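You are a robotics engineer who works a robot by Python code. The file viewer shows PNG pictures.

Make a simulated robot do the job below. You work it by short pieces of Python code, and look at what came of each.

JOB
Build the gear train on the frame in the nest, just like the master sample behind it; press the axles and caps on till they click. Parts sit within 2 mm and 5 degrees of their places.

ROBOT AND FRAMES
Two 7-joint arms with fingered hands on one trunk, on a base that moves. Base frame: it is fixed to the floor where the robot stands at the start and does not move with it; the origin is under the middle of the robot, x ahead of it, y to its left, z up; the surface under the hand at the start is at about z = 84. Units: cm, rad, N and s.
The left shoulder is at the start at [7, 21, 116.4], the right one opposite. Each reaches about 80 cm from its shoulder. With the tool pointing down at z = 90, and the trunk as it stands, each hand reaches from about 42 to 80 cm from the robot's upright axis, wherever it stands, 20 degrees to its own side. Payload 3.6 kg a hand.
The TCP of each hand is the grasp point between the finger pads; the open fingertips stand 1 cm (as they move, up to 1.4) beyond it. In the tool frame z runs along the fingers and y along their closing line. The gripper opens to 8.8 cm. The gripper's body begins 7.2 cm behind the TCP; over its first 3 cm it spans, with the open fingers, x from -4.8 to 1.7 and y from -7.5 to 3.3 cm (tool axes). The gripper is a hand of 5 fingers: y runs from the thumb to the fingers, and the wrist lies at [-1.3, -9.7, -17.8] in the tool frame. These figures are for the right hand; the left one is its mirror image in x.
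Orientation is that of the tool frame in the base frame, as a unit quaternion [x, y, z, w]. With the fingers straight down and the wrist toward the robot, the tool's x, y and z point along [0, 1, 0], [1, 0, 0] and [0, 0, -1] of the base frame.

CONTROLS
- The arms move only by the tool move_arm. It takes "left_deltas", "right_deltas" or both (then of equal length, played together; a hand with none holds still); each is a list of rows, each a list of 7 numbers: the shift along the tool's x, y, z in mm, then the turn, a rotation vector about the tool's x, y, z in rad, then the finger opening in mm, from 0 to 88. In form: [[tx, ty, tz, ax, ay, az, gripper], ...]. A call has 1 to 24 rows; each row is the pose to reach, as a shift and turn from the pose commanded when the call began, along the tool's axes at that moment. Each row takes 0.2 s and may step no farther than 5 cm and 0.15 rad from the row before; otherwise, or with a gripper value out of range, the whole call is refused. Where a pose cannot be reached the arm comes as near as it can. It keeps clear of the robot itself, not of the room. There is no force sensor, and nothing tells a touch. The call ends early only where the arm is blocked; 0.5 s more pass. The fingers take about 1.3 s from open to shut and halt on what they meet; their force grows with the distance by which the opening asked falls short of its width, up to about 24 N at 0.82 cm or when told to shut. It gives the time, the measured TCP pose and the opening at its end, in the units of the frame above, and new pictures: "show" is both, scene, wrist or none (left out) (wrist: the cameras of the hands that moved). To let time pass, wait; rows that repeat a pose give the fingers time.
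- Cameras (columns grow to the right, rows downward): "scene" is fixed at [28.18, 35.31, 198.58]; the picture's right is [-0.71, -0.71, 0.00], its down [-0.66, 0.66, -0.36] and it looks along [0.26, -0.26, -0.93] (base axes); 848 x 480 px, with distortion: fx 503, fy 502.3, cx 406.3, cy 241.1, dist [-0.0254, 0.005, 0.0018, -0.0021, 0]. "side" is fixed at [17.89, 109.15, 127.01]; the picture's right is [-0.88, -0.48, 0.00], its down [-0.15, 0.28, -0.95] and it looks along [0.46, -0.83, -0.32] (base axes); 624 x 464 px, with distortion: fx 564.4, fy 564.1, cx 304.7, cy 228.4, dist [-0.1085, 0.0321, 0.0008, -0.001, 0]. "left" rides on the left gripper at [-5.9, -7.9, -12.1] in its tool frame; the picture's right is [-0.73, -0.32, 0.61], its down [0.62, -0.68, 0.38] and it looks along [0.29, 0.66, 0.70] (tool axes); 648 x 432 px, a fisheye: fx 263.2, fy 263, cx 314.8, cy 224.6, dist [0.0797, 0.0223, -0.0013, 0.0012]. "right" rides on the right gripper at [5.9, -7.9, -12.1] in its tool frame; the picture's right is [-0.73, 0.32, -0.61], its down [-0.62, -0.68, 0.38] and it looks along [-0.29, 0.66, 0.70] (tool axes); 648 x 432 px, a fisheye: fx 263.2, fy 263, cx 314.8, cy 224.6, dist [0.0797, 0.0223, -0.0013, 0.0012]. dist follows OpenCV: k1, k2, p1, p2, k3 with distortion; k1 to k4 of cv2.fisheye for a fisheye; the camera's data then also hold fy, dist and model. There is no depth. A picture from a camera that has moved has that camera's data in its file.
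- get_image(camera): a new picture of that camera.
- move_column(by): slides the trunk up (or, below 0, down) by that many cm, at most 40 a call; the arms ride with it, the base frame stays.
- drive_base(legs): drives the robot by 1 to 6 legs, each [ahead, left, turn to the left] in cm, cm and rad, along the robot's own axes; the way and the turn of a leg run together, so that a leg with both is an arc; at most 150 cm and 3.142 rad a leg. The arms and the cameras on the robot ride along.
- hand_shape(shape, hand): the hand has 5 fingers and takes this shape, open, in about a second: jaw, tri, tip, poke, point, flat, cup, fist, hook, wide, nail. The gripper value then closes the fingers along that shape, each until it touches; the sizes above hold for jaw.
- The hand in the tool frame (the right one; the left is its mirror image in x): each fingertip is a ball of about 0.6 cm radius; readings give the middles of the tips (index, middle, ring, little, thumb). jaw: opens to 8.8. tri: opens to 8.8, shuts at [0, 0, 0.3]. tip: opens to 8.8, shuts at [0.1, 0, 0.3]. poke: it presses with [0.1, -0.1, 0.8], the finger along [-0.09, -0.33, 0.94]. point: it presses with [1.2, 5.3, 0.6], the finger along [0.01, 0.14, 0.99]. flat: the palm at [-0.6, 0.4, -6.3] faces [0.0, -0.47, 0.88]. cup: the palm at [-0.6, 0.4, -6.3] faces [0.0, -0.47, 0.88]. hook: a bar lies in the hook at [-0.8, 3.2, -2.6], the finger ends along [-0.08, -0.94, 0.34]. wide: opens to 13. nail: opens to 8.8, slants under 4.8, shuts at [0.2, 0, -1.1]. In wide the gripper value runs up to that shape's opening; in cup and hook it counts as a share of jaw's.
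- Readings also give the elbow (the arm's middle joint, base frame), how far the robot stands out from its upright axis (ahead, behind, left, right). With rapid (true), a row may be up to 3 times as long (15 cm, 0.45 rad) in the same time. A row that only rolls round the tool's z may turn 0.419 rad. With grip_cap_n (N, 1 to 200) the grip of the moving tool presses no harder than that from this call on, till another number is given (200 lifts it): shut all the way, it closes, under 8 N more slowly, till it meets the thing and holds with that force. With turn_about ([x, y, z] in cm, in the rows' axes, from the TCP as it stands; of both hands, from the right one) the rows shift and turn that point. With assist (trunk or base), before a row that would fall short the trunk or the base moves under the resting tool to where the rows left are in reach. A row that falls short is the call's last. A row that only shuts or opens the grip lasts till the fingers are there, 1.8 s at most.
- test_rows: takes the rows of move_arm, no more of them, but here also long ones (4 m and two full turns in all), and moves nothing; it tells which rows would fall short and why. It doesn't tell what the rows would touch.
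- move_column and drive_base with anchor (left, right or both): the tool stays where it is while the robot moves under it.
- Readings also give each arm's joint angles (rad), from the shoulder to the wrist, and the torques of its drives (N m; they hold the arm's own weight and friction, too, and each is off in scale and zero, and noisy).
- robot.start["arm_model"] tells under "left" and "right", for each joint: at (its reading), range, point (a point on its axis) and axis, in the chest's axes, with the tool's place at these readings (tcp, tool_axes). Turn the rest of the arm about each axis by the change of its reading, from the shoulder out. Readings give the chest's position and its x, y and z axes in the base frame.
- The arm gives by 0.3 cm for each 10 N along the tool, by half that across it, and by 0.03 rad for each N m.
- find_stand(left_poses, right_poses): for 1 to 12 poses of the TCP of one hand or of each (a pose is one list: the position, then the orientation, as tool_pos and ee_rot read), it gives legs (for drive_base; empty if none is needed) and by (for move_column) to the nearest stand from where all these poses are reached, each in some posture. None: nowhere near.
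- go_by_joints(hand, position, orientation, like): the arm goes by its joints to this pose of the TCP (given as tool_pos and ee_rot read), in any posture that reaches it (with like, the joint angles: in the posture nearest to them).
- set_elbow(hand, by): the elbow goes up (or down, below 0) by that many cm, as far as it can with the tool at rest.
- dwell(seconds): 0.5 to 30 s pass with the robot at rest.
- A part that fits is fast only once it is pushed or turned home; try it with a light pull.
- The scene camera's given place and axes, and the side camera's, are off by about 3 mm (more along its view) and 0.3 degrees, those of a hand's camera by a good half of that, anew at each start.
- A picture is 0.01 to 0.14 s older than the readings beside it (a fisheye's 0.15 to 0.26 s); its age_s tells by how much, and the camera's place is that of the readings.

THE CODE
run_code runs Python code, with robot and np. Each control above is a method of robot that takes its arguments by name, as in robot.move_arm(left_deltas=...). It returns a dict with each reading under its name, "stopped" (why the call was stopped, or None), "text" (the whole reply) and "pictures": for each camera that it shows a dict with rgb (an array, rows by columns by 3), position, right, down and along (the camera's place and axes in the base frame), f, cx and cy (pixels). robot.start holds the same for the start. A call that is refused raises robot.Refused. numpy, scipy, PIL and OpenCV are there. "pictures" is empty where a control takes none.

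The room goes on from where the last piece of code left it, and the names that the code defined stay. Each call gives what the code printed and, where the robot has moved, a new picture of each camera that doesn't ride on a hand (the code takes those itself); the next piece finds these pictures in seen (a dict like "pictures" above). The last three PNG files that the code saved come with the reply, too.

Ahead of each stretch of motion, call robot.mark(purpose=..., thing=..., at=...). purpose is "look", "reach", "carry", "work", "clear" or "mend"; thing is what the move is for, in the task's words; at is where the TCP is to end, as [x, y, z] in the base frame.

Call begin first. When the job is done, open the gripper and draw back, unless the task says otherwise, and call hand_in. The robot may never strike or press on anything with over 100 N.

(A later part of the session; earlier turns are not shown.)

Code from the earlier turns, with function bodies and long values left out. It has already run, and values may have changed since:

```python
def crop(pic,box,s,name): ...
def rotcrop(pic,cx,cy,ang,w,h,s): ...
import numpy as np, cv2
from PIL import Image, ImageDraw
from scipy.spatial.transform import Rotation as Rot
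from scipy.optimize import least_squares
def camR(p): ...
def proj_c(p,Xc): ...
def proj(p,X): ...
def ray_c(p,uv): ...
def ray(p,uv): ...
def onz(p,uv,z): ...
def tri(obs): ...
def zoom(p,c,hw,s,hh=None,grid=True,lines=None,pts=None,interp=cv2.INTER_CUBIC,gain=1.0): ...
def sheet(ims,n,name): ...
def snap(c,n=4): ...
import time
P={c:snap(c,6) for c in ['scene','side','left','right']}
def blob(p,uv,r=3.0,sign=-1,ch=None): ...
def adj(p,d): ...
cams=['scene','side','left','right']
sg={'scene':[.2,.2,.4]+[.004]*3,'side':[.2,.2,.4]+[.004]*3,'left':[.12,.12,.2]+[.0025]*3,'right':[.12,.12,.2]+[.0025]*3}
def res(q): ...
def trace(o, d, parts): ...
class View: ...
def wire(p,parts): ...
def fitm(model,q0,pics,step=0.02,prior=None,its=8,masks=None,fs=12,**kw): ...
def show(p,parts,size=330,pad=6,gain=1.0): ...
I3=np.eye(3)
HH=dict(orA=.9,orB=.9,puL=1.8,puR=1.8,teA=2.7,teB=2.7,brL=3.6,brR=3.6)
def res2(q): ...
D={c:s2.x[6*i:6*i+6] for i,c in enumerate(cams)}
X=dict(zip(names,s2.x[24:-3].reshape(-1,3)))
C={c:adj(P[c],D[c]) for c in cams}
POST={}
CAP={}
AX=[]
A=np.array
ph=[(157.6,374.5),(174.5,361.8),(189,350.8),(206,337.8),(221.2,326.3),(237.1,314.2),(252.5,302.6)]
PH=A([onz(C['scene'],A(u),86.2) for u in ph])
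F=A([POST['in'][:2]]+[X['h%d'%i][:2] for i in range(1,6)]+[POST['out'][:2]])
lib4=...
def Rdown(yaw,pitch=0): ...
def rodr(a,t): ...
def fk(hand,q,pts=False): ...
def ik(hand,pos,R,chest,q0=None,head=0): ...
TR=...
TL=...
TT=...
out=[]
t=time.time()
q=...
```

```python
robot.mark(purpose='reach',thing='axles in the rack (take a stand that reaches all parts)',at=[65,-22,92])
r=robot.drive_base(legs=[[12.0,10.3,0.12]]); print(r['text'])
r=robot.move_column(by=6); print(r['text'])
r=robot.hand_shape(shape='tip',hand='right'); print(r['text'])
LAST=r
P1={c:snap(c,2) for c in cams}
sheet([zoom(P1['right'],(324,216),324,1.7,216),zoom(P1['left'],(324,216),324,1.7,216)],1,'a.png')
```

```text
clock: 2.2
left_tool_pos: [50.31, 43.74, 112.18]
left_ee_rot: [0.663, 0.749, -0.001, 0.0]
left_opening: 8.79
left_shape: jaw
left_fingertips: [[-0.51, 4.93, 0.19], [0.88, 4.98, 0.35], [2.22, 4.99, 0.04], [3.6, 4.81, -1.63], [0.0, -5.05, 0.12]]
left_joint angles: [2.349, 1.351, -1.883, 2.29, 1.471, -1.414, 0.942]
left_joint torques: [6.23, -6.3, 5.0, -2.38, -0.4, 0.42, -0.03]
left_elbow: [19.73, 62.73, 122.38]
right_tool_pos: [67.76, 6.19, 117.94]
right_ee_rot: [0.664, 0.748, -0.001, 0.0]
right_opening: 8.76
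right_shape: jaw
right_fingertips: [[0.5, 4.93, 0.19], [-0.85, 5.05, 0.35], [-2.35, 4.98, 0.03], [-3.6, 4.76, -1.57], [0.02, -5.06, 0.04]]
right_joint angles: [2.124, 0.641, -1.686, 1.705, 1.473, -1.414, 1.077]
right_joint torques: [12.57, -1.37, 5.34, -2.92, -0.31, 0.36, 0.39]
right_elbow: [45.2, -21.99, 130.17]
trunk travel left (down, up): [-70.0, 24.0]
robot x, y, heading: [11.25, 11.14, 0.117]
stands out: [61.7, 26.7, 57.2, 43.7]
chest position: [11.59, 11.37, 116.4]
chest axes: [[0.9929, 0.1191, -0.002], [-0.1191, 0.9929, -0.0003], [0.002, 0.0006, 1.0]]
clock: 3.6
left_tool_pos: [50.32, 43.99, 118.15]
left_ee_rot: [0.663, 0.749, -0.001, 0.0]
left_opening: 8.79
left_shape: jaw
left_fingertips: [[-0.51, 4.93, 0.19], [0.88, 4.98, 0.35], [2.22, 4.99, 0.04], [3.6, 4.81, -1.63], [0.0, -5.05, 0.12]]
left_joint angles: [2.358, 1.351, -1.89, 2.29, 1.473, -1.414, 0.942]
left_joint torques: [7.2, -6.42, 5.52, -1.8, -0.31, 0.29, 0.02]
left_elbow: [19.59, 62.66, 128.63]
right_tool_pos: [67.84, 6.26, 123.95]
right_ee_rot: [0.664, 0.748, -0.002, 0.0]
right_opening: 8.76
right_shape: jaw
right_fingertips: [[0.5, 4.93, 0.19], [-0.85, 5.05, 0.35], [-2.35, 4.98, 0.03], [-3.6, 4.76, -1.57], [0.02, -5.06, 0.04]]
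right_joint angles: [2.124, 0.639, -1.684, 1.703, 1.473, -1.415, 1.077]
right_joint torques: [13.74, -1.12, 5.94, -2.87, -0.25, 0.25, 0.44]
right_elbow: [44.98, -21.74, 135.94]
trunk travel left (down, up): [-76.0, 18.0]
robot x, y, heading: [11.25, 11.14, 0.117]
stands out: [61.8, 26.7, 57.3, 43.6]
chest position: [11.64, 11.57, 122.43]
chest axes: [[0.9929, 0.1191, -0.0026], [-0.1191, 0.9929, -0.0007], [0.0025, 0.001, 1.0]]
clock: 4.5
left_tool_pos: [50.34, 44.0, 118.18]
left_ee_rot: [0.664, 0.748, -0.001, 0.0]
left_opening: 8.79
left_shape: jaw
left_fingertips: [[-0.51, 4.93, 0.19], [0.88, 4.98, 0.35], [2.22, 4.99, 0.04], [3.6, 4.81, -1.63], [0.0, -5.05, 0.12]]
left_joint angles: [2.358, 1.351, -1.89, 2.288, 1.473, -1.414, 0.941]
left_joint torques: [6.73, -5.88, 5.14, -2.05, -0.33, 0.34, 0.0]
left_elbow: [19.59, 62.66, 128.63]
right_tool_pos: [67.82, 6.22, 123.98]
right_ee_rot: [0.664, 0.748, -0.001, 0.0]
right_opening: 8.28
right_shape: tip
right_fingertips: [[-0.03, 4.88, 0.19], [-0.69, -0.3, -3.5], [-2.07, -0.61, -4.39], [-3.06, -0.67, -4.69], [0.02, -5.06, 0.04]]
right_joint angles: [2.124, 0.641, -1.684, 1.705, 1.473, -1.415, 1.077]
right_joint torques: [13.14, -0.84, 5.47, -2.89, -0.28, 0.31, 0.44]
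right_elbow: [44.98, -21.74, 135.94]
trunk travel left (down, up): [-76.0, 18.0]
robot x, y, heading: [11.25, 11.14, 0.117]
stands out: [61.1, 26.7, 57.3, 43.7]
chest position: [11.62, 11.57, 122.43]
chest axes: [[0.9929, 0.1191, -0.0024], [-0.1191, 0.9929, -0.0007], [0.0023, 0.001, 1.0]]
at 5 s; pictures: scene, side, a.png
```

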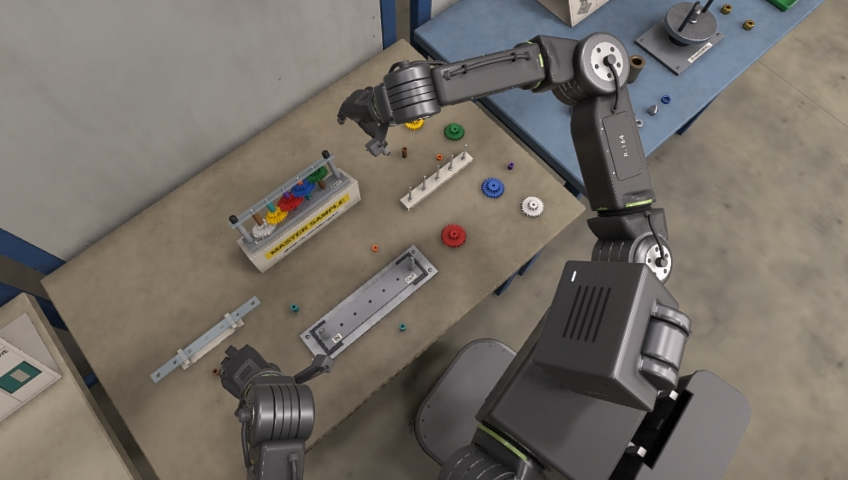

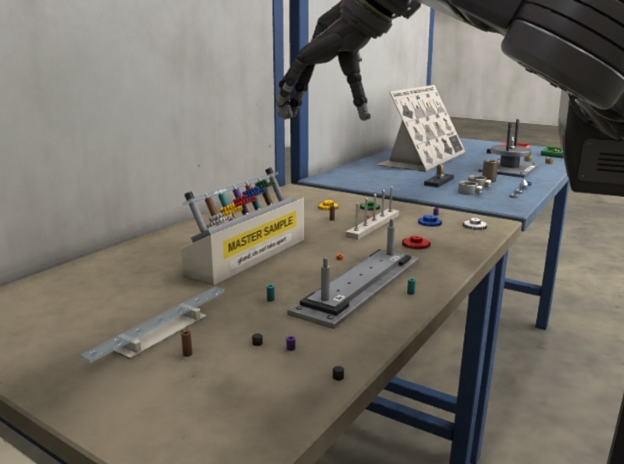

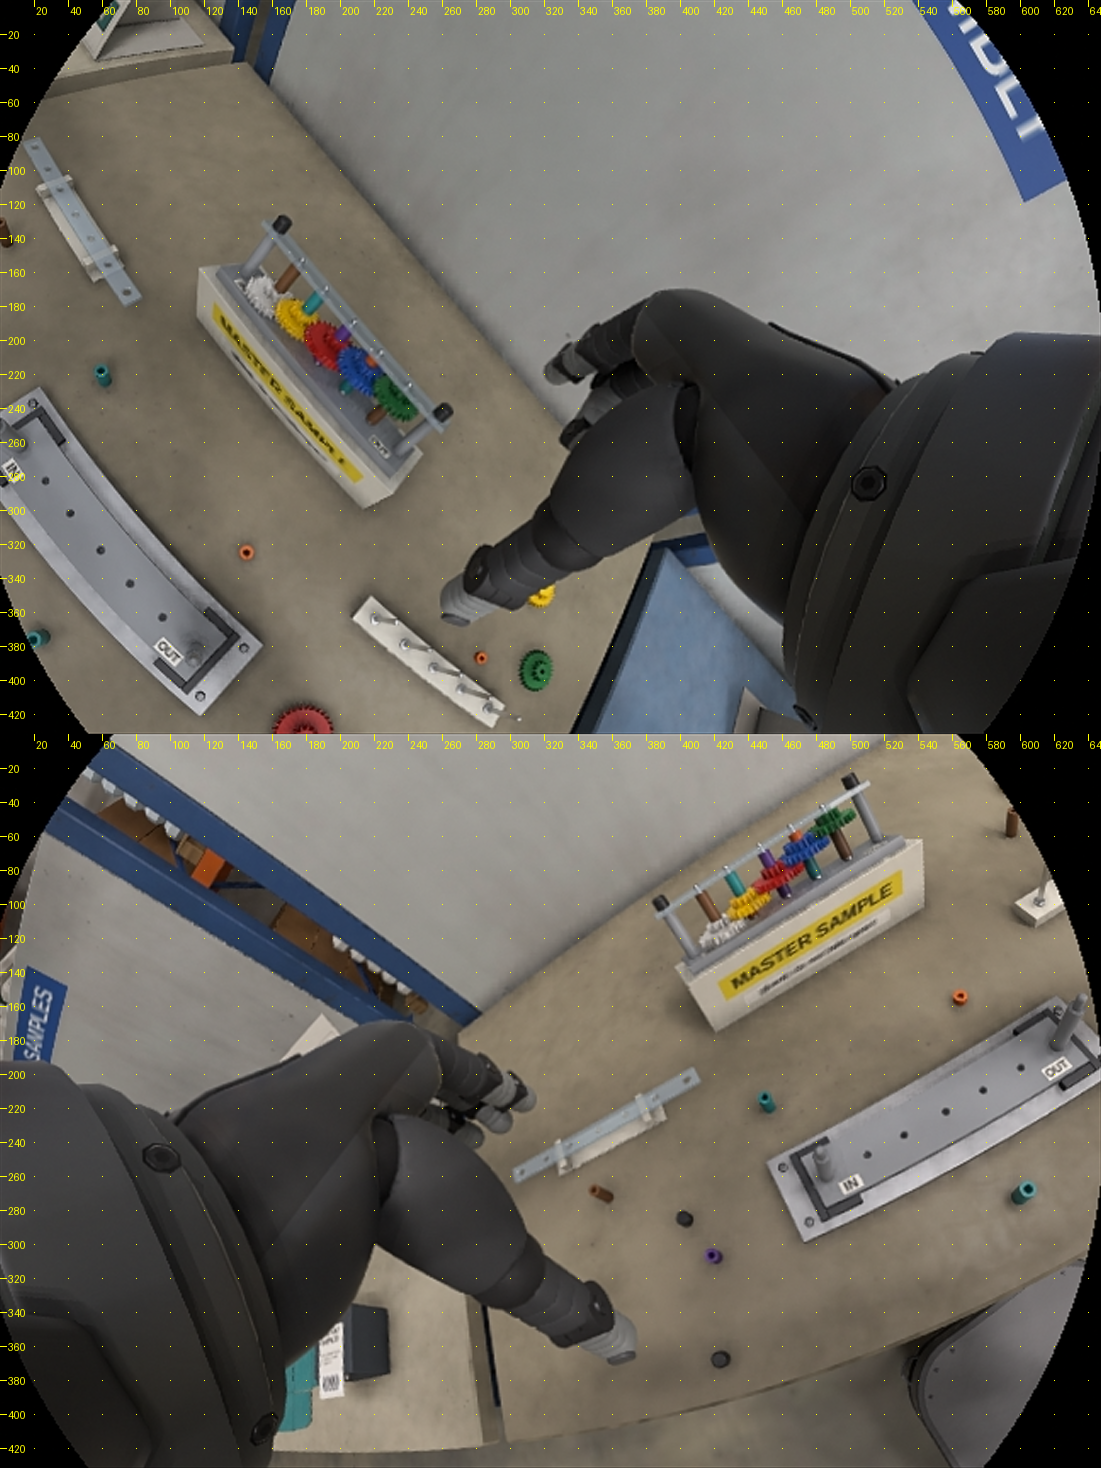

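```python
lib5=r'''
ZT=84.01
def locate(p,pos,cyls,R=I3,pad=2,mask=None,its=6,**kw):
    pos=np.array(pos,float); v=pos-p['position']; d=np.linalg.norm(v); v/=d
    e1=np.cross(v,[0,0,1.]); e1/=np.linalg.norm(e1); e2=np.cross(v,e1)
    m=lambda q:[(pos+q[0]*e1+q[1]*e2,R,cyls)]
    q,e=fitm(m,[0,0],[p],step=0.3*d/p['f'],pad=pad,its=its,masks=None if mask is None else [mask],**kw)
    return proj(p,m(q)[0][0]),e,m(q)
GEARS='whi yel red blu gre'.split()
def lmodel(k):
    if k in HH: return [(0.7,-HH[k],0,0.33)]
    if k in GEARS: return [(0.335,-0.001,0,0)]
    if k[0]=='h': return [(0.35,-0.001,0,0)]
    if k in('c1','c2'): return [(0.78,-1.32,0,0)]
    if k in('pin','pout'): return [(0.7,-5.9,0,0),(0.42,0,1.2,0),('s',0.42,1.2)]
def cal(p,c): 
    q=adj(p,D[c]); q['cam']=c; q['raw']=p; return q
def observe(p,keys,tol=3.0,name=None,size=150):
    out={};ims=[]; H,W=p['rgb'].shape[:2]
    for k in keys:
        u=proj(p,X[k])
        if not(4<u[0]<W-4 and 4<u[1]<H-4): continue
        try:
            uv,e,m=locate(p,X[k],lmodel(k))
            if np.hypot(*(uv-u))>0.7:
                uv,e,m=locate(p,m[0][0],lmodel(k))
        except Exception as ex: print(k,ex); continue
        ok=np.hypot(*(uv-u))<tol
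        if ok: out[k]=uv
        im=Image.fromarray(show(p,m,size,pad=4)); ImageDraw.Draw(im).text((2,2),f'{p["cam"]} {k} {uv[0]-u[0]:.2f} {uv[1]-u[1]:.2f} e{e:.0f}'+('' if ok else ' X'),fill=(255,255,255)); ims.append(np.array(im))
    return out,ims
DB=[]   # (cam, raw picture, obs, epoch)
def addobs(p,obs,ep=1):
    r={k:v for k,v in p['raw'].items() if k!='rgb'}; DB.append((p['cam'],r,dict(obs),ep))
def bundle(verbose=True):
    global X,D,E0
    nm=sorted({k for e in DB for k in e[2]}); nh=[i for i,e in enumerate(DB) if e[0] in('left','right')]
    n0=24; n1=n0+3*len(nm); n2=n1+6*len(nh)
    def un(q):
        Dd={c:q[6*i:6*i+6] for i,c in enumerate(cams)}; Xx=dict(zip(nm,q[n0:n1].reshape(-1,3))); Nn=dict(zip(nh,q[n1:n2].reshape(-1,6))); return Dd,Xx,Nn
    def f(q,rep=False):
        Dd,Xx,Nn=un(q); r=[]; zt,zg,zh=q[n2:n2+3]; ep=q[n2+3:]
        for i,(c,p,ob,e) in enumerate(DB):
            pp=adj(p,Dd[c]+Nn.get(i,0)); ks=list(ob)
            Pw=np.array([Xx[k] for k in ks])
            if i in Nn and e==0: Pw=Pw+np.r_[ep[:2],0]+np.cross([0,0,ep[2]],Pw)
            d=proj(pp,Pw)-np.array([ob[k] for k in ks])
            sg_=np.hypot(0.12,0.012*p['f']/np.linalg.norm(Pw-p['position'],axis=1))[:,None]
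            r.append((d/sg_).ravel())
            if rep: print(i,c,'rms %.2f'%np.sqrt((d**2).mean()),'max',ks[np.abs(d).max(1).argmax()],'%.2f'%np.abs(d).max(),Nn.get(i,np.zeros(0))*([1,1,1,100,100,100] if i in Nn else 1))
        r+=[Dd[c]/sg[c] for c in cams]+[Nn[i]/([.04]*3+[.0012]*3) for i in nh]+[ep/[.1,.1,.002]]
        r.append([(Xx[k][2]-zt-h)/0.02 for k,h in HH.items() if k in Xx]+[(Xx[k][2]-zg)/0.02 for k in GEARS if k in Xx]+[(Xx['h%d'%i][2]-zh)/0.01 for i in range(1,6)]+[(zg-zt-1.8)/0.05])
        return np.concatenate(r)
    q0=np.r_[np.concatenate([D[c] for c in cams]),np.array([X[k] for k in nm]).ravel(),np.zeros(6*len(nh)),84,85.8,86.2,0,0,0]
    s=least_squares(f,q0,loss='soft_l1',x_scale='jac',max_nfev=25)
    Dd,Xx,Nn=un(s.x); D=Dd; X.update(Xx)
    if verbose: f(s.x,True); print(D,s.x[n2:])
    return s.x[n2:]
'''
open('lib5.py','w').write(lib5); exec(lib5)
X['c1']=np.r_[CAP['c1'][:2],85.35];X['c2']=np.r_[CAP['c2'][:2],85.35];X['pin']=np.r_[POST['in'][:2],92.1];X['pout']=np.r_[POST['out'][:2],92.1]
H5=['h%d'%i for i in range(1,6)]
todo=[(P['scene'],'scene',0,'h3 h4 h5 orA teA teB brL puL brR orB puR yel gre blu whi red c1 c2'),
(P1['scene'],'scene',1,'h1 h2 pin pout'),
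(P['side'],'side',0,'h1 h2 h3 h4 h5 orA teA teB brL puL c1 c2 pin pout'),
(P['left'],'left',0,'h1 h2 h3 h4 h5 orA teA teB brR red yel gre c2 pin pout'),
(P['right'],'right',0,'h2 h3 h4 h5 orA teA brR orB puR red blu whi yel gre pout'),
(P1['left'],'left',1,'h1 h2 h3 h4 h5 orA teA teB brL puL c1 c2 brR pin pout'),
(P1['right'],'right',1,'h1 h2 h3 h4 h5 orA teA orB gre red')]
IM=[];t=time.time()
for p,c,ep,ks in todo:
    pc=cal(p,c); ob,ims=observe(pc,ks.split(),size=130); addobs(pc,ob,ep); IM+=ims
sheet(IM,11,'a.png'); print(time.time()-t)
bundle(); print(X,time.time()-t)
sheet([zoom(P1['side'],(335,65),75,6,65,gain=1.8)],1,'b.png')
```

```text
3.038045644760132
0 scene rms 0.08 max red 0.21 []
1 scene rms 0.30 max pout 0.65 []
2 side rms 0.10 max h3 0.28 []
3 left rms 0.07 max c2 0.24 [-0.008 -0.021 -0.014 -0.015  0.079 -0.033]
4 right rms 0.07 max brR 0.18 [ 0.003 -0.016 -0.033 -0.022  0.04  -0.007]
5 left rms 0.18 max pin 0.65 [-0.003  0.023  0.023 -0.013 -0.123  0.024]
6 right rms 0.11 max orA 0.33 [ 0.002  0.017  0.031  0.024 -0.058  0.011]
{'scene': array([ 0.2  , -0.132,  0.314,  0.001,  0.002, -0.005]), 'side': array([ 0.215,  0.119, -0.194,  0.002,  0.001, -0.   ]), 'left': array([-0.156,  0.012,  0.292, -0.001, -0.001, -0.   ]), 'right': array([ 0.042,  0.007, -0.022,  0.   , -0.001,  0.   ])} [84.    85.808 86.186 -0.004 -0.034 -0.001]
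{'blu': array([ 54.354, -21.573,  85.808]), 'brL': array([66.754, 55.308, 87.611]), 'brR': array([ 76.927, -12.488,  87.598]), 'gre': array([ 72.639, -26.942,  85.803]), 'h1': array([55.307, 29.134, 86.184]), 'h2': array([54.985, 25.348, 86.181]), 'h3': array([54.619, 20.956, 86.187]), 'h4': array([54.279, 16.963, 86.186]), 'h5': array([53.929, 12.769, 86.191]), 'orA': array([63.662, 10.822, 84.894]), 'orB': array([ 70.034, -18.38 ,  84.899]), 'puL': array([54.498, 46.607, 85.793]), 'puR': array([ 55.125, -29.353,  85.8  ]), 'red': array([52.452, -4.98 , 85.813]), 'teA': array([65.856, 34.098, 86.702]), 'teB': array([45.255, 19.811, 86.702]), 'whi': array([ 43.859, -24.569,  85.806]), 'yel': array([ 82.554, -21.629,  85.81 ]), 'c1': array([59.587, 47.807, 85.369]), 'c2': array([45.125, 50.105, 85.384]), 'pin': array([55.658, 33.377, 92.065]), 'pout': array([53.635,  8.609, 92.07 ])} 4.163962125778198
at 5 s; pictures: a.png, b.png
```

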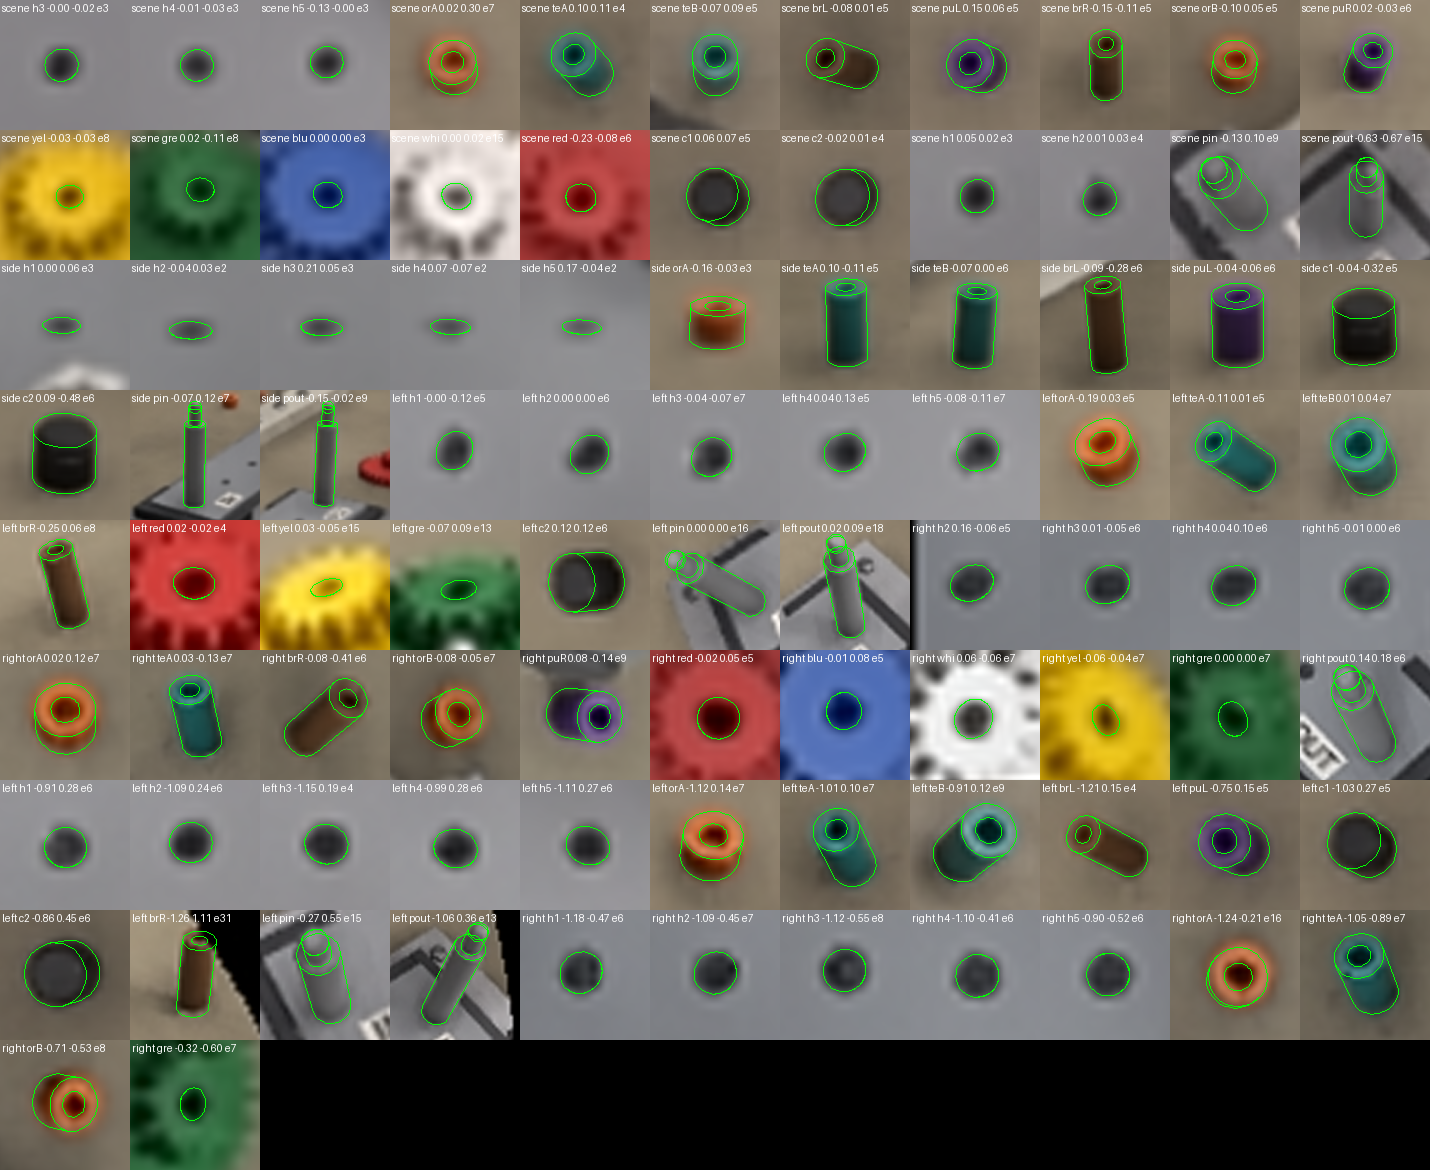

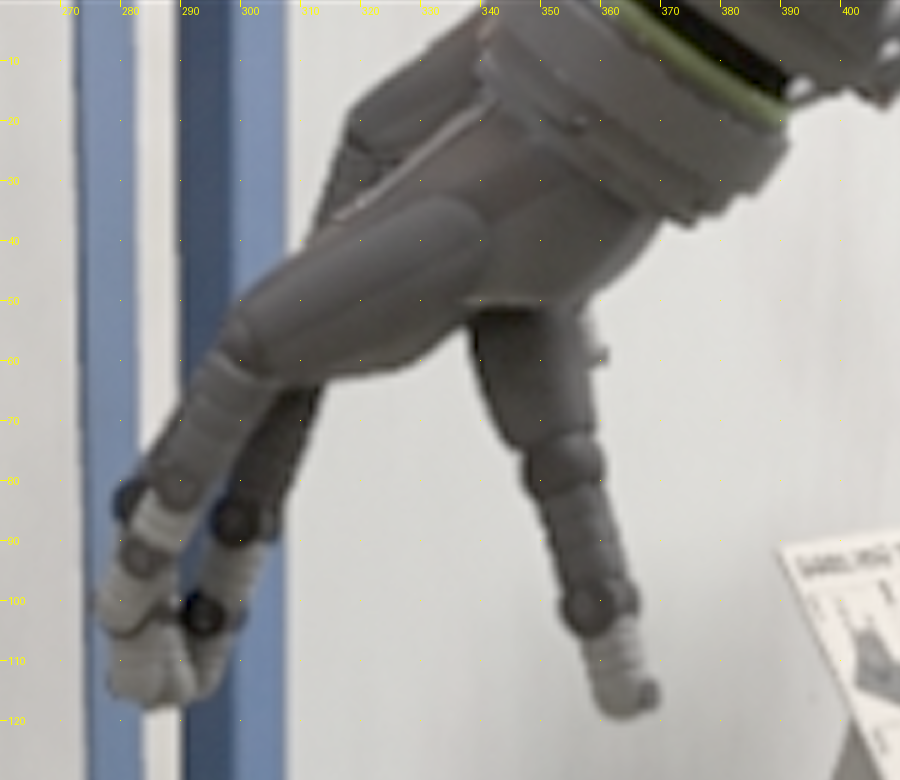

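```python
lib6=r'''
from scipy.spatial.transform import Slerp
A=np.array
def meas(hand):
    return A(LAST[hand+'_tool_pos'],float),Rot.from_quat(LAST[hand+'_ee_rot']).as_matrix()
def TD(yaw,lean=0,hand='right'):
    # fingers down, turned by yaw; lean raises the index side (about the closing line)
    return Rdown(yaw)@rodr([0,1,0],np.radians(lean)*(1 if hand=='right' else -1))
def curve(pts,rad=3.0):
    pts=[A(p,float) for p in pts]; out=[pts[0]]
    for i in range(1,len(pts)-1):
        a,b,c=pts[i-1],pts[i],pts[i+1]; la,lc=np.linalg.norm(a-b),np.linalg.norm(c-b)
        r_=rad[i-1] if np.ndim(rad) else rad
        ra=min(r_,la*(0.5 if i>1 else 1)); rc=min(r_,lc*(0.5 if i<len(pts)-2 else 1))
        p0=b+(a-b)/la*ra; p2=b+(c-b)/lc*rc
        for t in np.linspace(0,1,12): out.append((1-t)**2*p0+2*t*(1-t)*b+t*t*p2)
    out.append(pts[-1]); out=A(out); s=np.r_[0,np.cumsum(np.linalg.norm(np.diff(out,axis=0),axis=1))]
    return out,s
def plan(hand,vias,R=None,g=None,vmax=4.2,v0=1.0,v1=0.7,acc=1.0,rad=3.0,turn=(0.1,0.85),gw=(0.0,0.7),start=None,n=None):
    p0,R0=start or meas(hand); R=R0 if R is None else R; g0=GRIP[hand]; g=g0 if g is None else g
    pts,s=curve([p0]+list(vias),rad); L=s[-1]
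    ang=np.linalg.norm(Rot.from_matrix(R0.T@R).as_rotvec())
    vm=min(vmax,0.085*L*(turn[1]-turn[0])/max(ang,1e-6))
    ss=np.linspace(0,L,200); v=np.minimum(vm,np.minimum(np.sqrt(v0**2+2*acc*ss),np.sqrt(v1**2+2*acc*(L-ss))))
    tt=np.r_[0,np.cumsum(np.diff(ss)/((v[1:]+v[:-1])/2))]; n=n or max(1,int(np.ceil(tt[-1])))
    sk=np.interp(np.linspace(0,tt[-1],n+1)[1:],tt,ss); sl=Slerp([0,1],Rot.from_matrix([R0,R])); out=[]
    sm=lambda f,w:(lambda x:x*x*(3-2*x))(np.clip((f-w[0])/(w[1]-w[0]),0,1))
    for x in sk:
        f=x/L if L>0 else 1
        out.append((A([np.interp(x,s,pts[:,i]) for i in range(3)]),sl(sm(f,turn)).as_matrix(),g0+(g-g0)*sm(f,gw)))
    return (p0,R0),out
def rows(pl):
    (p0,R0),out=pl
    return [[float(x) for x in np.r_[R0.T@(p-p0)*10,Rot.from_matrix(R0.T@R).as_rotvec(),g]] for p,R,g in out]
def state(hand):
    p,R=meas(hand); yaw=np.degrees(np.arctan2(R[1,1],R[0,1]))
    print(f't{LAST["clock"]} {hand} pos',p,'yaw %.1f'%yaw,'z',R[:,2],'open',LAST[hand+'_opening'],'tips',LAST[hand+'_fingertips'][0],LAST[hand+'_fingertips'][4],'q',LAST[hand+'_joint angles'],'tq',LAST[hand+'_joint torques'],'chest',LAST['chest position'],'STOP '+str(LAST['stopped']) if LAST['stopped'] else '')
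LOG=[]
def run(right=None,left=None,**kw):
    global LAST
    a={}
    for h,r in(('right',right),('left',left)):
        if r is not None: a[h+'_deltas']=rows(r) if isinstance(r,tuple) else r
    n=max(len(v) for v in a.values())
    for k in a: a[k]=a[k]+[a[k][-1]]*(n-len(a[k]))
    LAST=robot.move_arm(**a,**kw); LOG.append({k:v for k,v in LAST.items() if k!='pictures'})
    for k in a: h=k[:-7]; GRIP[h]=a[k][-1][6]; state(h)
    extra=[l for l in LAST['text'].split('\n') if l.split(':')[0] not in LAST]
    if extra: print(extra)
    return LAST
def rel(hand,steps,g=None):
    # steps: cumulative world shifts (cm)
    p,R=meas(hand); g=GRIP[hand] if g is None else g
    gs=g if np.ndim(g) else [g]*len(steps)
    return [[float(x) for x in np.r_[R.T@A(s,float)*10,0,0,0,gg]] for s,gg in zip(steps,gs)]
def look(c,n=2): return cal(snap(c,n),c)
def pnp(p,ob,sp=.05,sr=.0015,w=None):
    ks=list(ob); Pw=A([X[k] for k in ks]); U=A([ob[k] for k in ks])
    sg_=np.hypot(0.12,0.015*p['f']/np.linalg.norm(Pw-p['position'],axis=1))[:,None]
    s=least_squares(lambda d:np.r_[((proj(adj(p,d),Pw)-U)/sg_).ravel(),d/([sp]*3+[sr]*3)],np.zeros(6),loss='soft_l1',x_scale=[1,1,1,.03,.03,.03])
    q=adj(p,s.x); print(' pnp',p['cam'],s.x*[1,1,1,100,100,100],'rms %.2f'%np.sqrt(((proj(q,Pw)-U)**2).mean()),len(ks)); return q
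'''
open('lib6.py','w').write(lib6); exec(lib6)
GRIP={'right':88,'left':88}
print(TD(0),TD(0,10)[:,2])
AXP=[A([a[0]+.06,a[1]+.1,92.1]) for a in AX]
pl=plan('right',[AXP[0]+[0,0,8],AXP[0]+[0,0,2.2]],TD(20),22)
print(len(pl[1]),robot.test_rows(right_deltas=rows(pl))['text'])
robot.mark(purpose='reach',thing='axle 1',at=[66.6,-4.2,90])
run(right=pl)
pr=look('right'); ps=look('side')
sheet([zoom(pr,(324,216),324,2,216)],1,'a.png')
sheet([zoom(pr,(300,290),70,7,70,gain=1.3)],1,'b.png')
sheet([zoom(ps,(365,175),70,7,70,gain=1.6)],1,'c.png')
```

```text
[[ 0.  1.  0.]
 [ 1.  0.  0.]
 [ 0.  0. -1.]] [ 0.     0.174 -0.985]
11 every row is in reach
right fingertips at the last pose, as now bent (base frame): [[71.2, -2.5, 94.1], [66.5, -5.0, 97.8], [66.7, -6.4, 98.7], [66.9, -7.4, 99.0], [61.9, -5.9, 94.2]]
t8.1 right pos [66.61 -4.22 94.33] yaw 20.0 z [-0.004 -0.002 -1.   ] open 1.96 tips [0.02, 1.62, 0.37] [0.09, -1.81, 0.3] q [1.761, 0.984, -2.154, 1.955, 0.869, -0.733, 1.119] tq [11.47, -0.8, 5.82, -0.96, -0.17, 0.22, 0.49] chest [11.68, 11.31, 122.52]
at 8 s; pictures: scene, side, a.png, b.png, c.png
```

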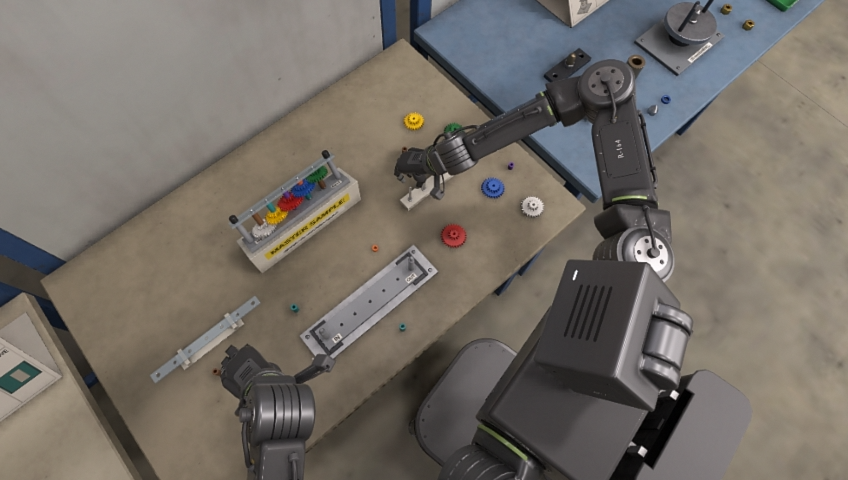

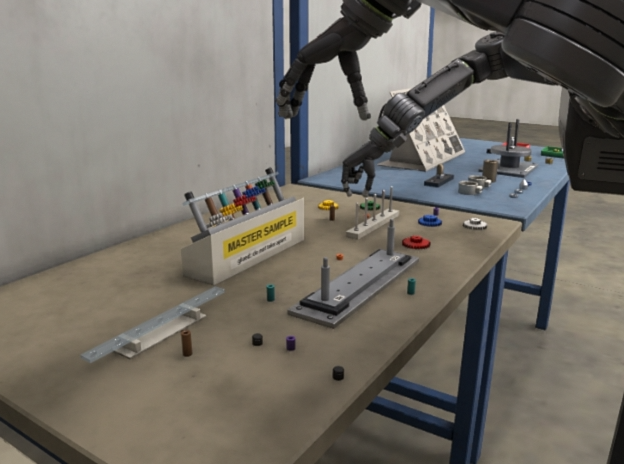

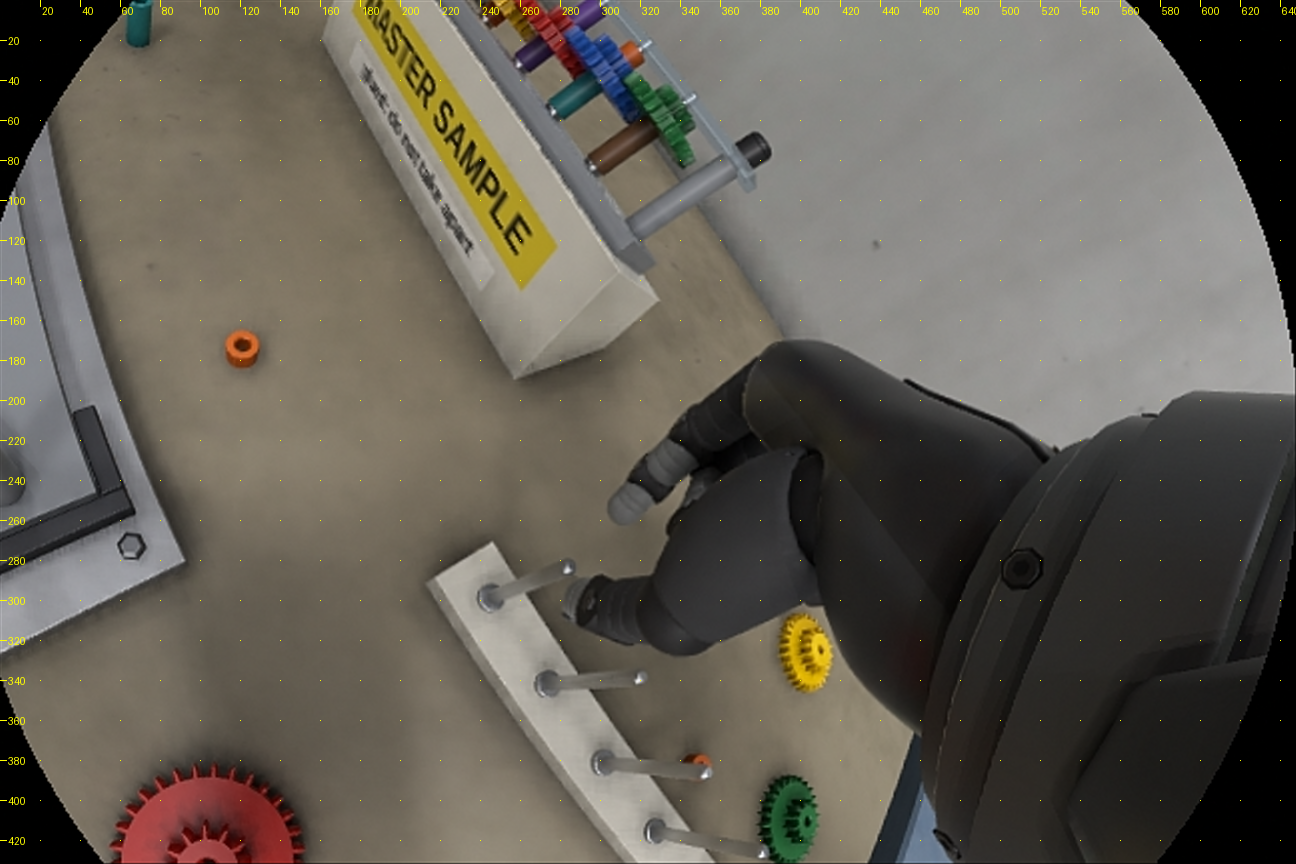

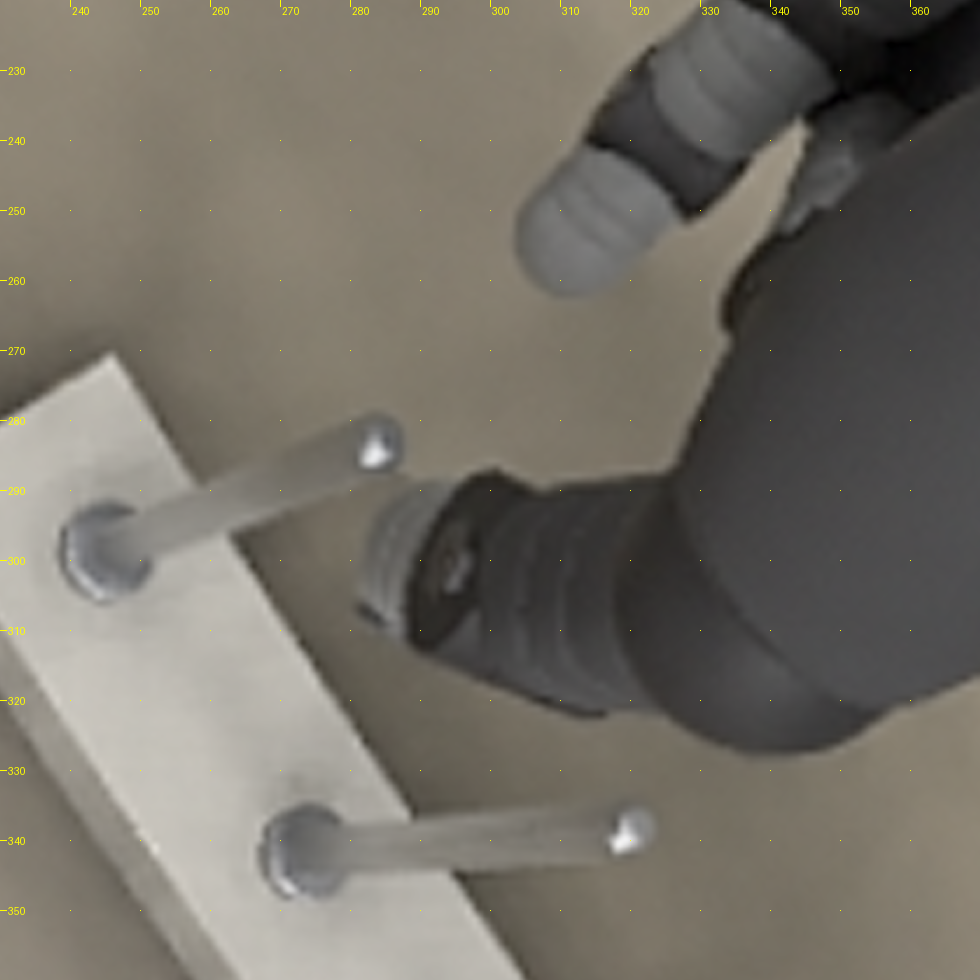

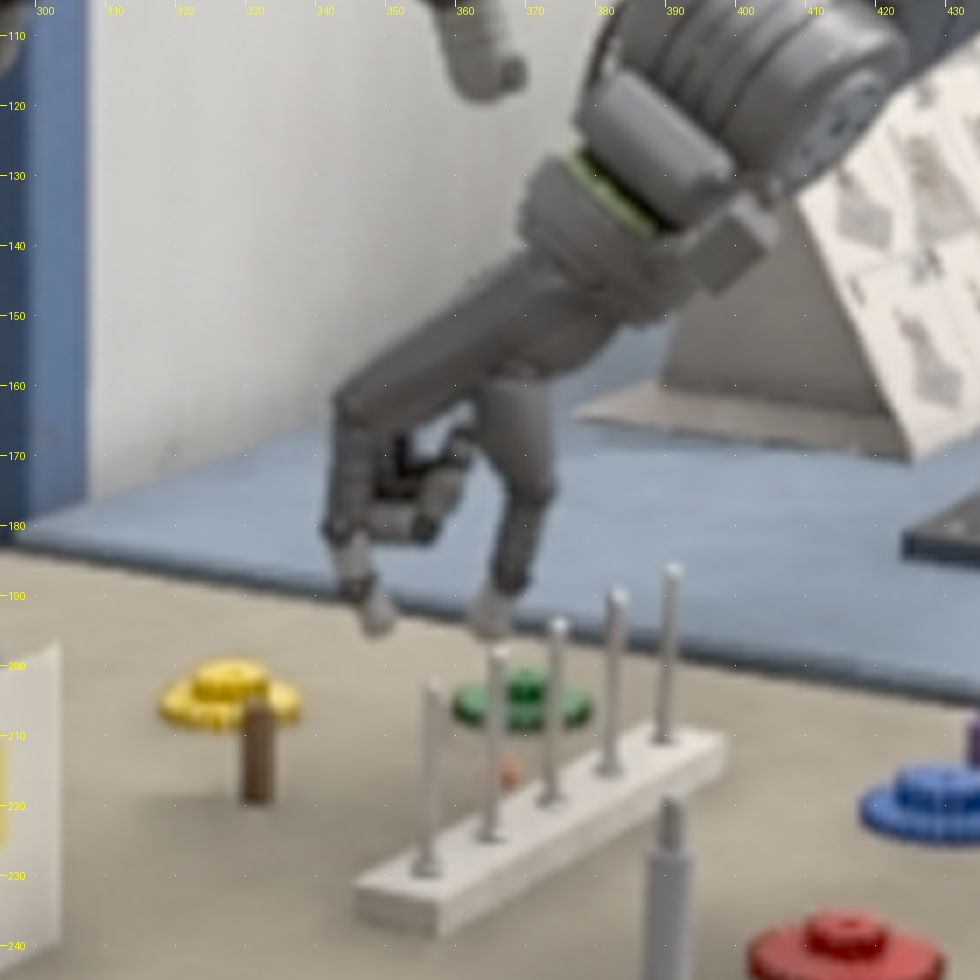

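```python
ob,ims=observe(pr,'orA yel gre red'.split()); print(ob)
AXM=[(0.55,0,0.3,0),(0.3,0.3,6.4,0),('s',0.3,6.4)]
p_,R_=meas('right')
tips=[(p_+R_@A(LAST['right_fingertips'][i]),I3,[('s',0.55,0)]) for i in(0,4)]
pr1=pnp(pr,ob)
ims+=[show(pr,tips,450,gain=1.3)]
pics=[pr1,cal(P['right'],'right'),cal(P['left'],'left'),cal(P1['right'],'right')]
im2=[]
for i in range(4):
    m=lambda q:[(A([q[0],q[1],85.38]),rodr([1,0,0],q[2])@rodr([0,1,0],q[3]),[(q[5],0,q[6],0),(q[7],q[6],q[4]-q[7],0),('s',q[7],q[4]-q[7])])]
    q,e=fitm(m,[AXP[i][0],AXP[i][1],0,0,6.7,.55,.3,.3],pics,step=[.02,.02,.004,.004,.02,.02,.02,.02],its=12,pad=2,prior=[1,1,.1,.1,1,1,1,1]); print(q,e)
    im2+=[show(p,m(q),330) for p in pics]
sheet(ims,3,'a.png'); sheet(im2,4,'b.png')
```

```text
{'orA': array([120.97 , 172.189]), 'yel': array([410.157, 324.729]), 'gre': array([403.536, 410.771])}
 pnp right [-0.06  -0.092 -0.114 -0.176  0.1   -0.06 ] rms 0.07 3
[66.604 -4.097  0.011  0.006  6.6    0.55   0.427  0.214] 19.420326081505166
[66.202 -8.6    0.015  0.021  6.599  0.547  0.516  0.265] 18.718095341476097
[ 65.889 -13.12    0.014   0.033   6.598   0.56    0.385   0.346] 19.832532157787654
[ 65.529 -17.648   0.008  -0.002   6.627   0.555   0.309   0.241] 18.293281781468202
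at 8 s; pictures: a.png, b.png
```

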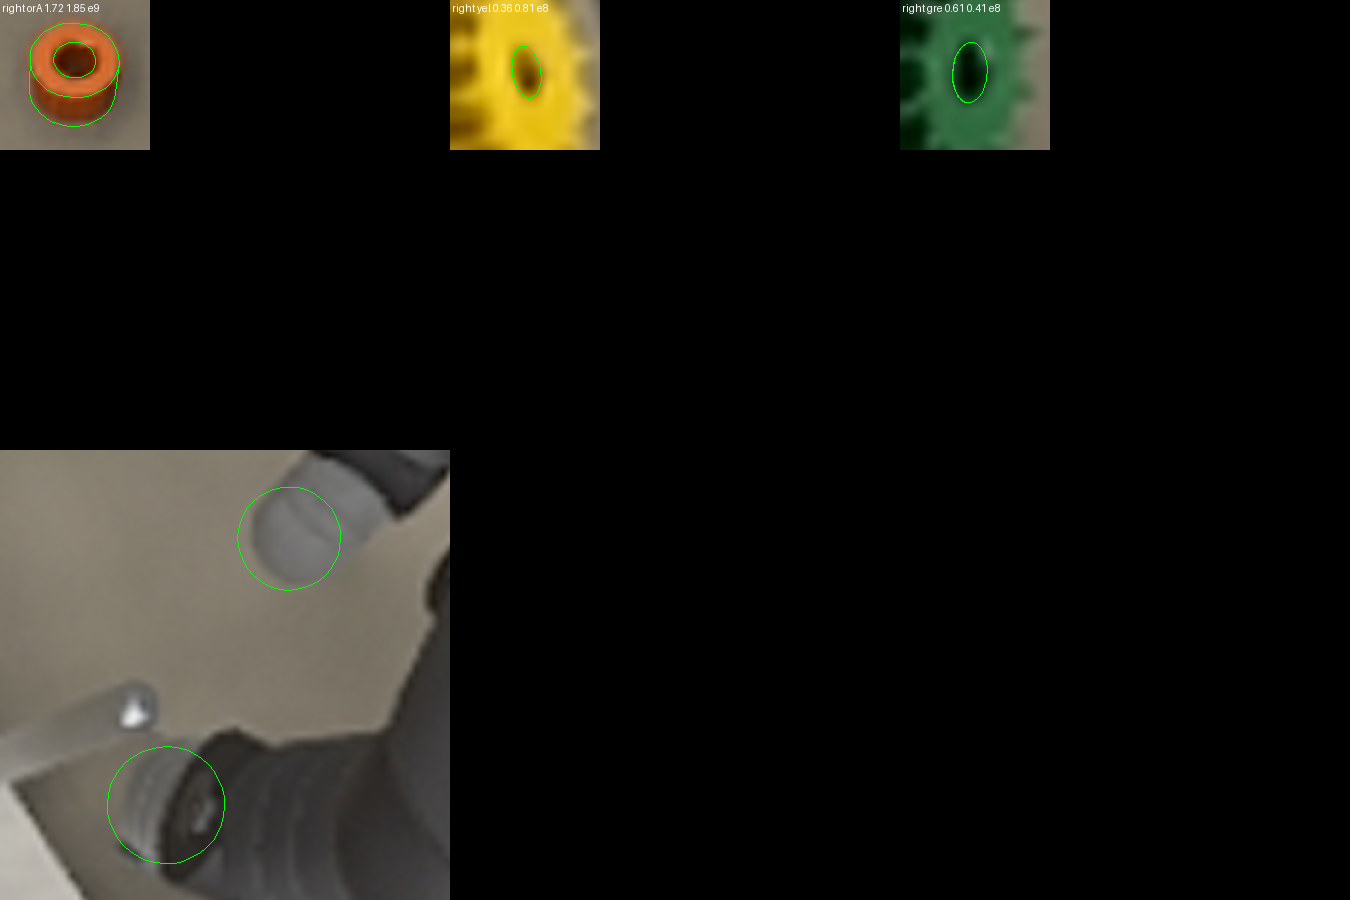

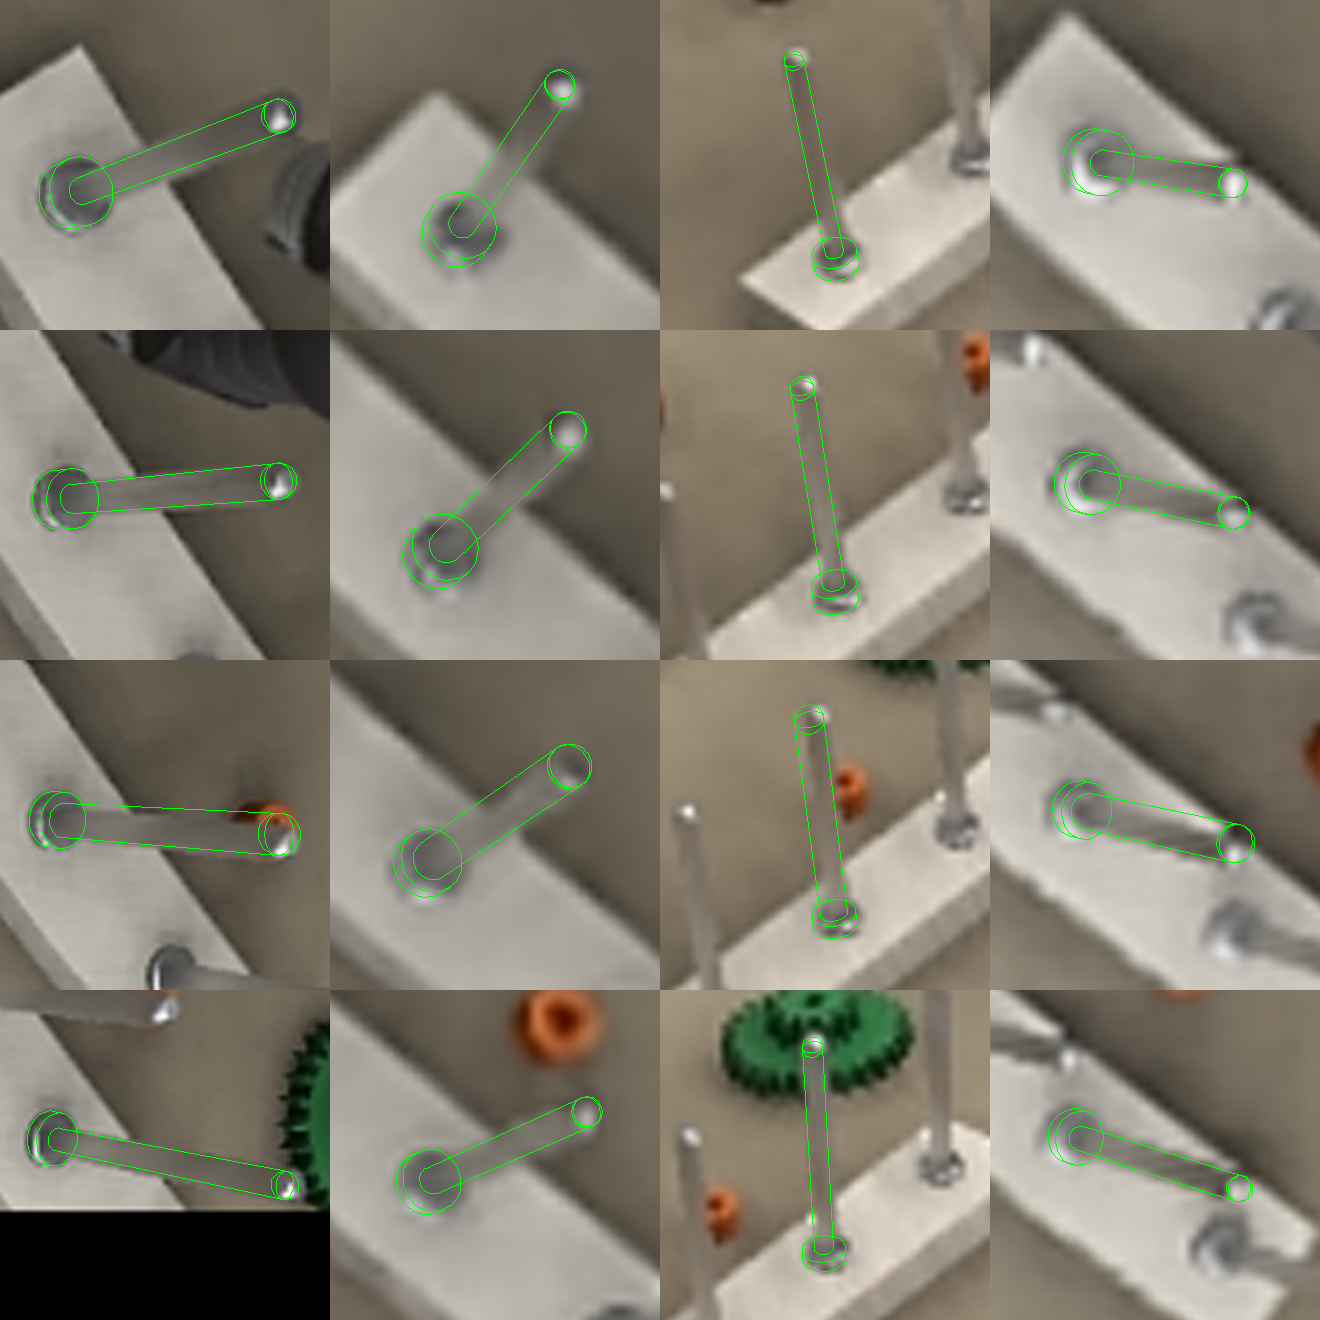

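```python
addobs(pr,ob); bundle()
pics=[cal(pr['raw'],'right'),cal(P['right'],'right'),cal(P['left'],'left'),cal(P1['right'],'right'),cal(P1['side'],'side')]
ims=[]
for i in range(5):
    for p in pics:
        c=AXP[i]-[0,0,.35]; u=proj(p,c)
        ims.append(zoom(p,u,8,16,lines=wire(p,[(c,I3,[('s',.3,0)])]),pts=[u],grid=False,gain=1.2))
        print(np.round(u,1),end=' ')
    print()
sheet(ims,5,'a.png')
```

```text
0 scene rms 0.08 max orA 0.22 []
1 scene rms 0.30 max pout 0.65 []
2 side rms 0.10 max h3 0.28 []
3 left rms 0.07 max c2 0.24 [-0.012 -0.012 -0.014  0.009  0.085 -0.027]
4 right rms 0.08 max brR 0.23 [ 0.014 -0.009 -0.02  -0.004  0.018  0.01 ]
5 left rms 0.17 max pin 0.64 [ 0.001  0.011  0.023 -0.043 -0.124  0.034]
6 right rms 0.11 max orA 0.31 [ 0.014  0.026  0.041  0.04  -0.144  0.037]
7 right rms 0.03 max gre 0.05 [-0.023 -0.017 -0.009 -0.056  0.053 -0.034]
{'scene': array([ 0.181, -0.122,  0.199,  0.   ,  0.002, -0.005]), 'side': array([ 0.135,  0.204, -0.301,  0.002,  0.001, -0.   ]), 'left': array([-0.147, -0.005,  0.374, -0.002, -0.001,  0.   ]), 'right': array([ 0.061, -0.025,  0.042, -0.001, -0.001,  0.001])} [83.854 85.668 86.038 -0.008  0.007 -0.001]
[281.  282.3] [195.2 227.8] [483.8  72.3] [232.5 365.9] [357.  202.9] 
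[315.4 337.2] [216.  247.2] [503.1  58.4] [251.2 382.4] [366.4 198.6] 
[350.  384.8] [238.2 265.7] [521.3  44.2] [270.5 396.9] [374.8 194.3] 
[376.7 425.7] [258.1 283.9] [539.3  31.9] [287.1 410.9] [383.6 190.5] 
[401.7 458.1] [278.7 300.4] [555.9  19.3] [304.1 422.8] [391.3 186.7]
at 8 s; pictures: a.png
```

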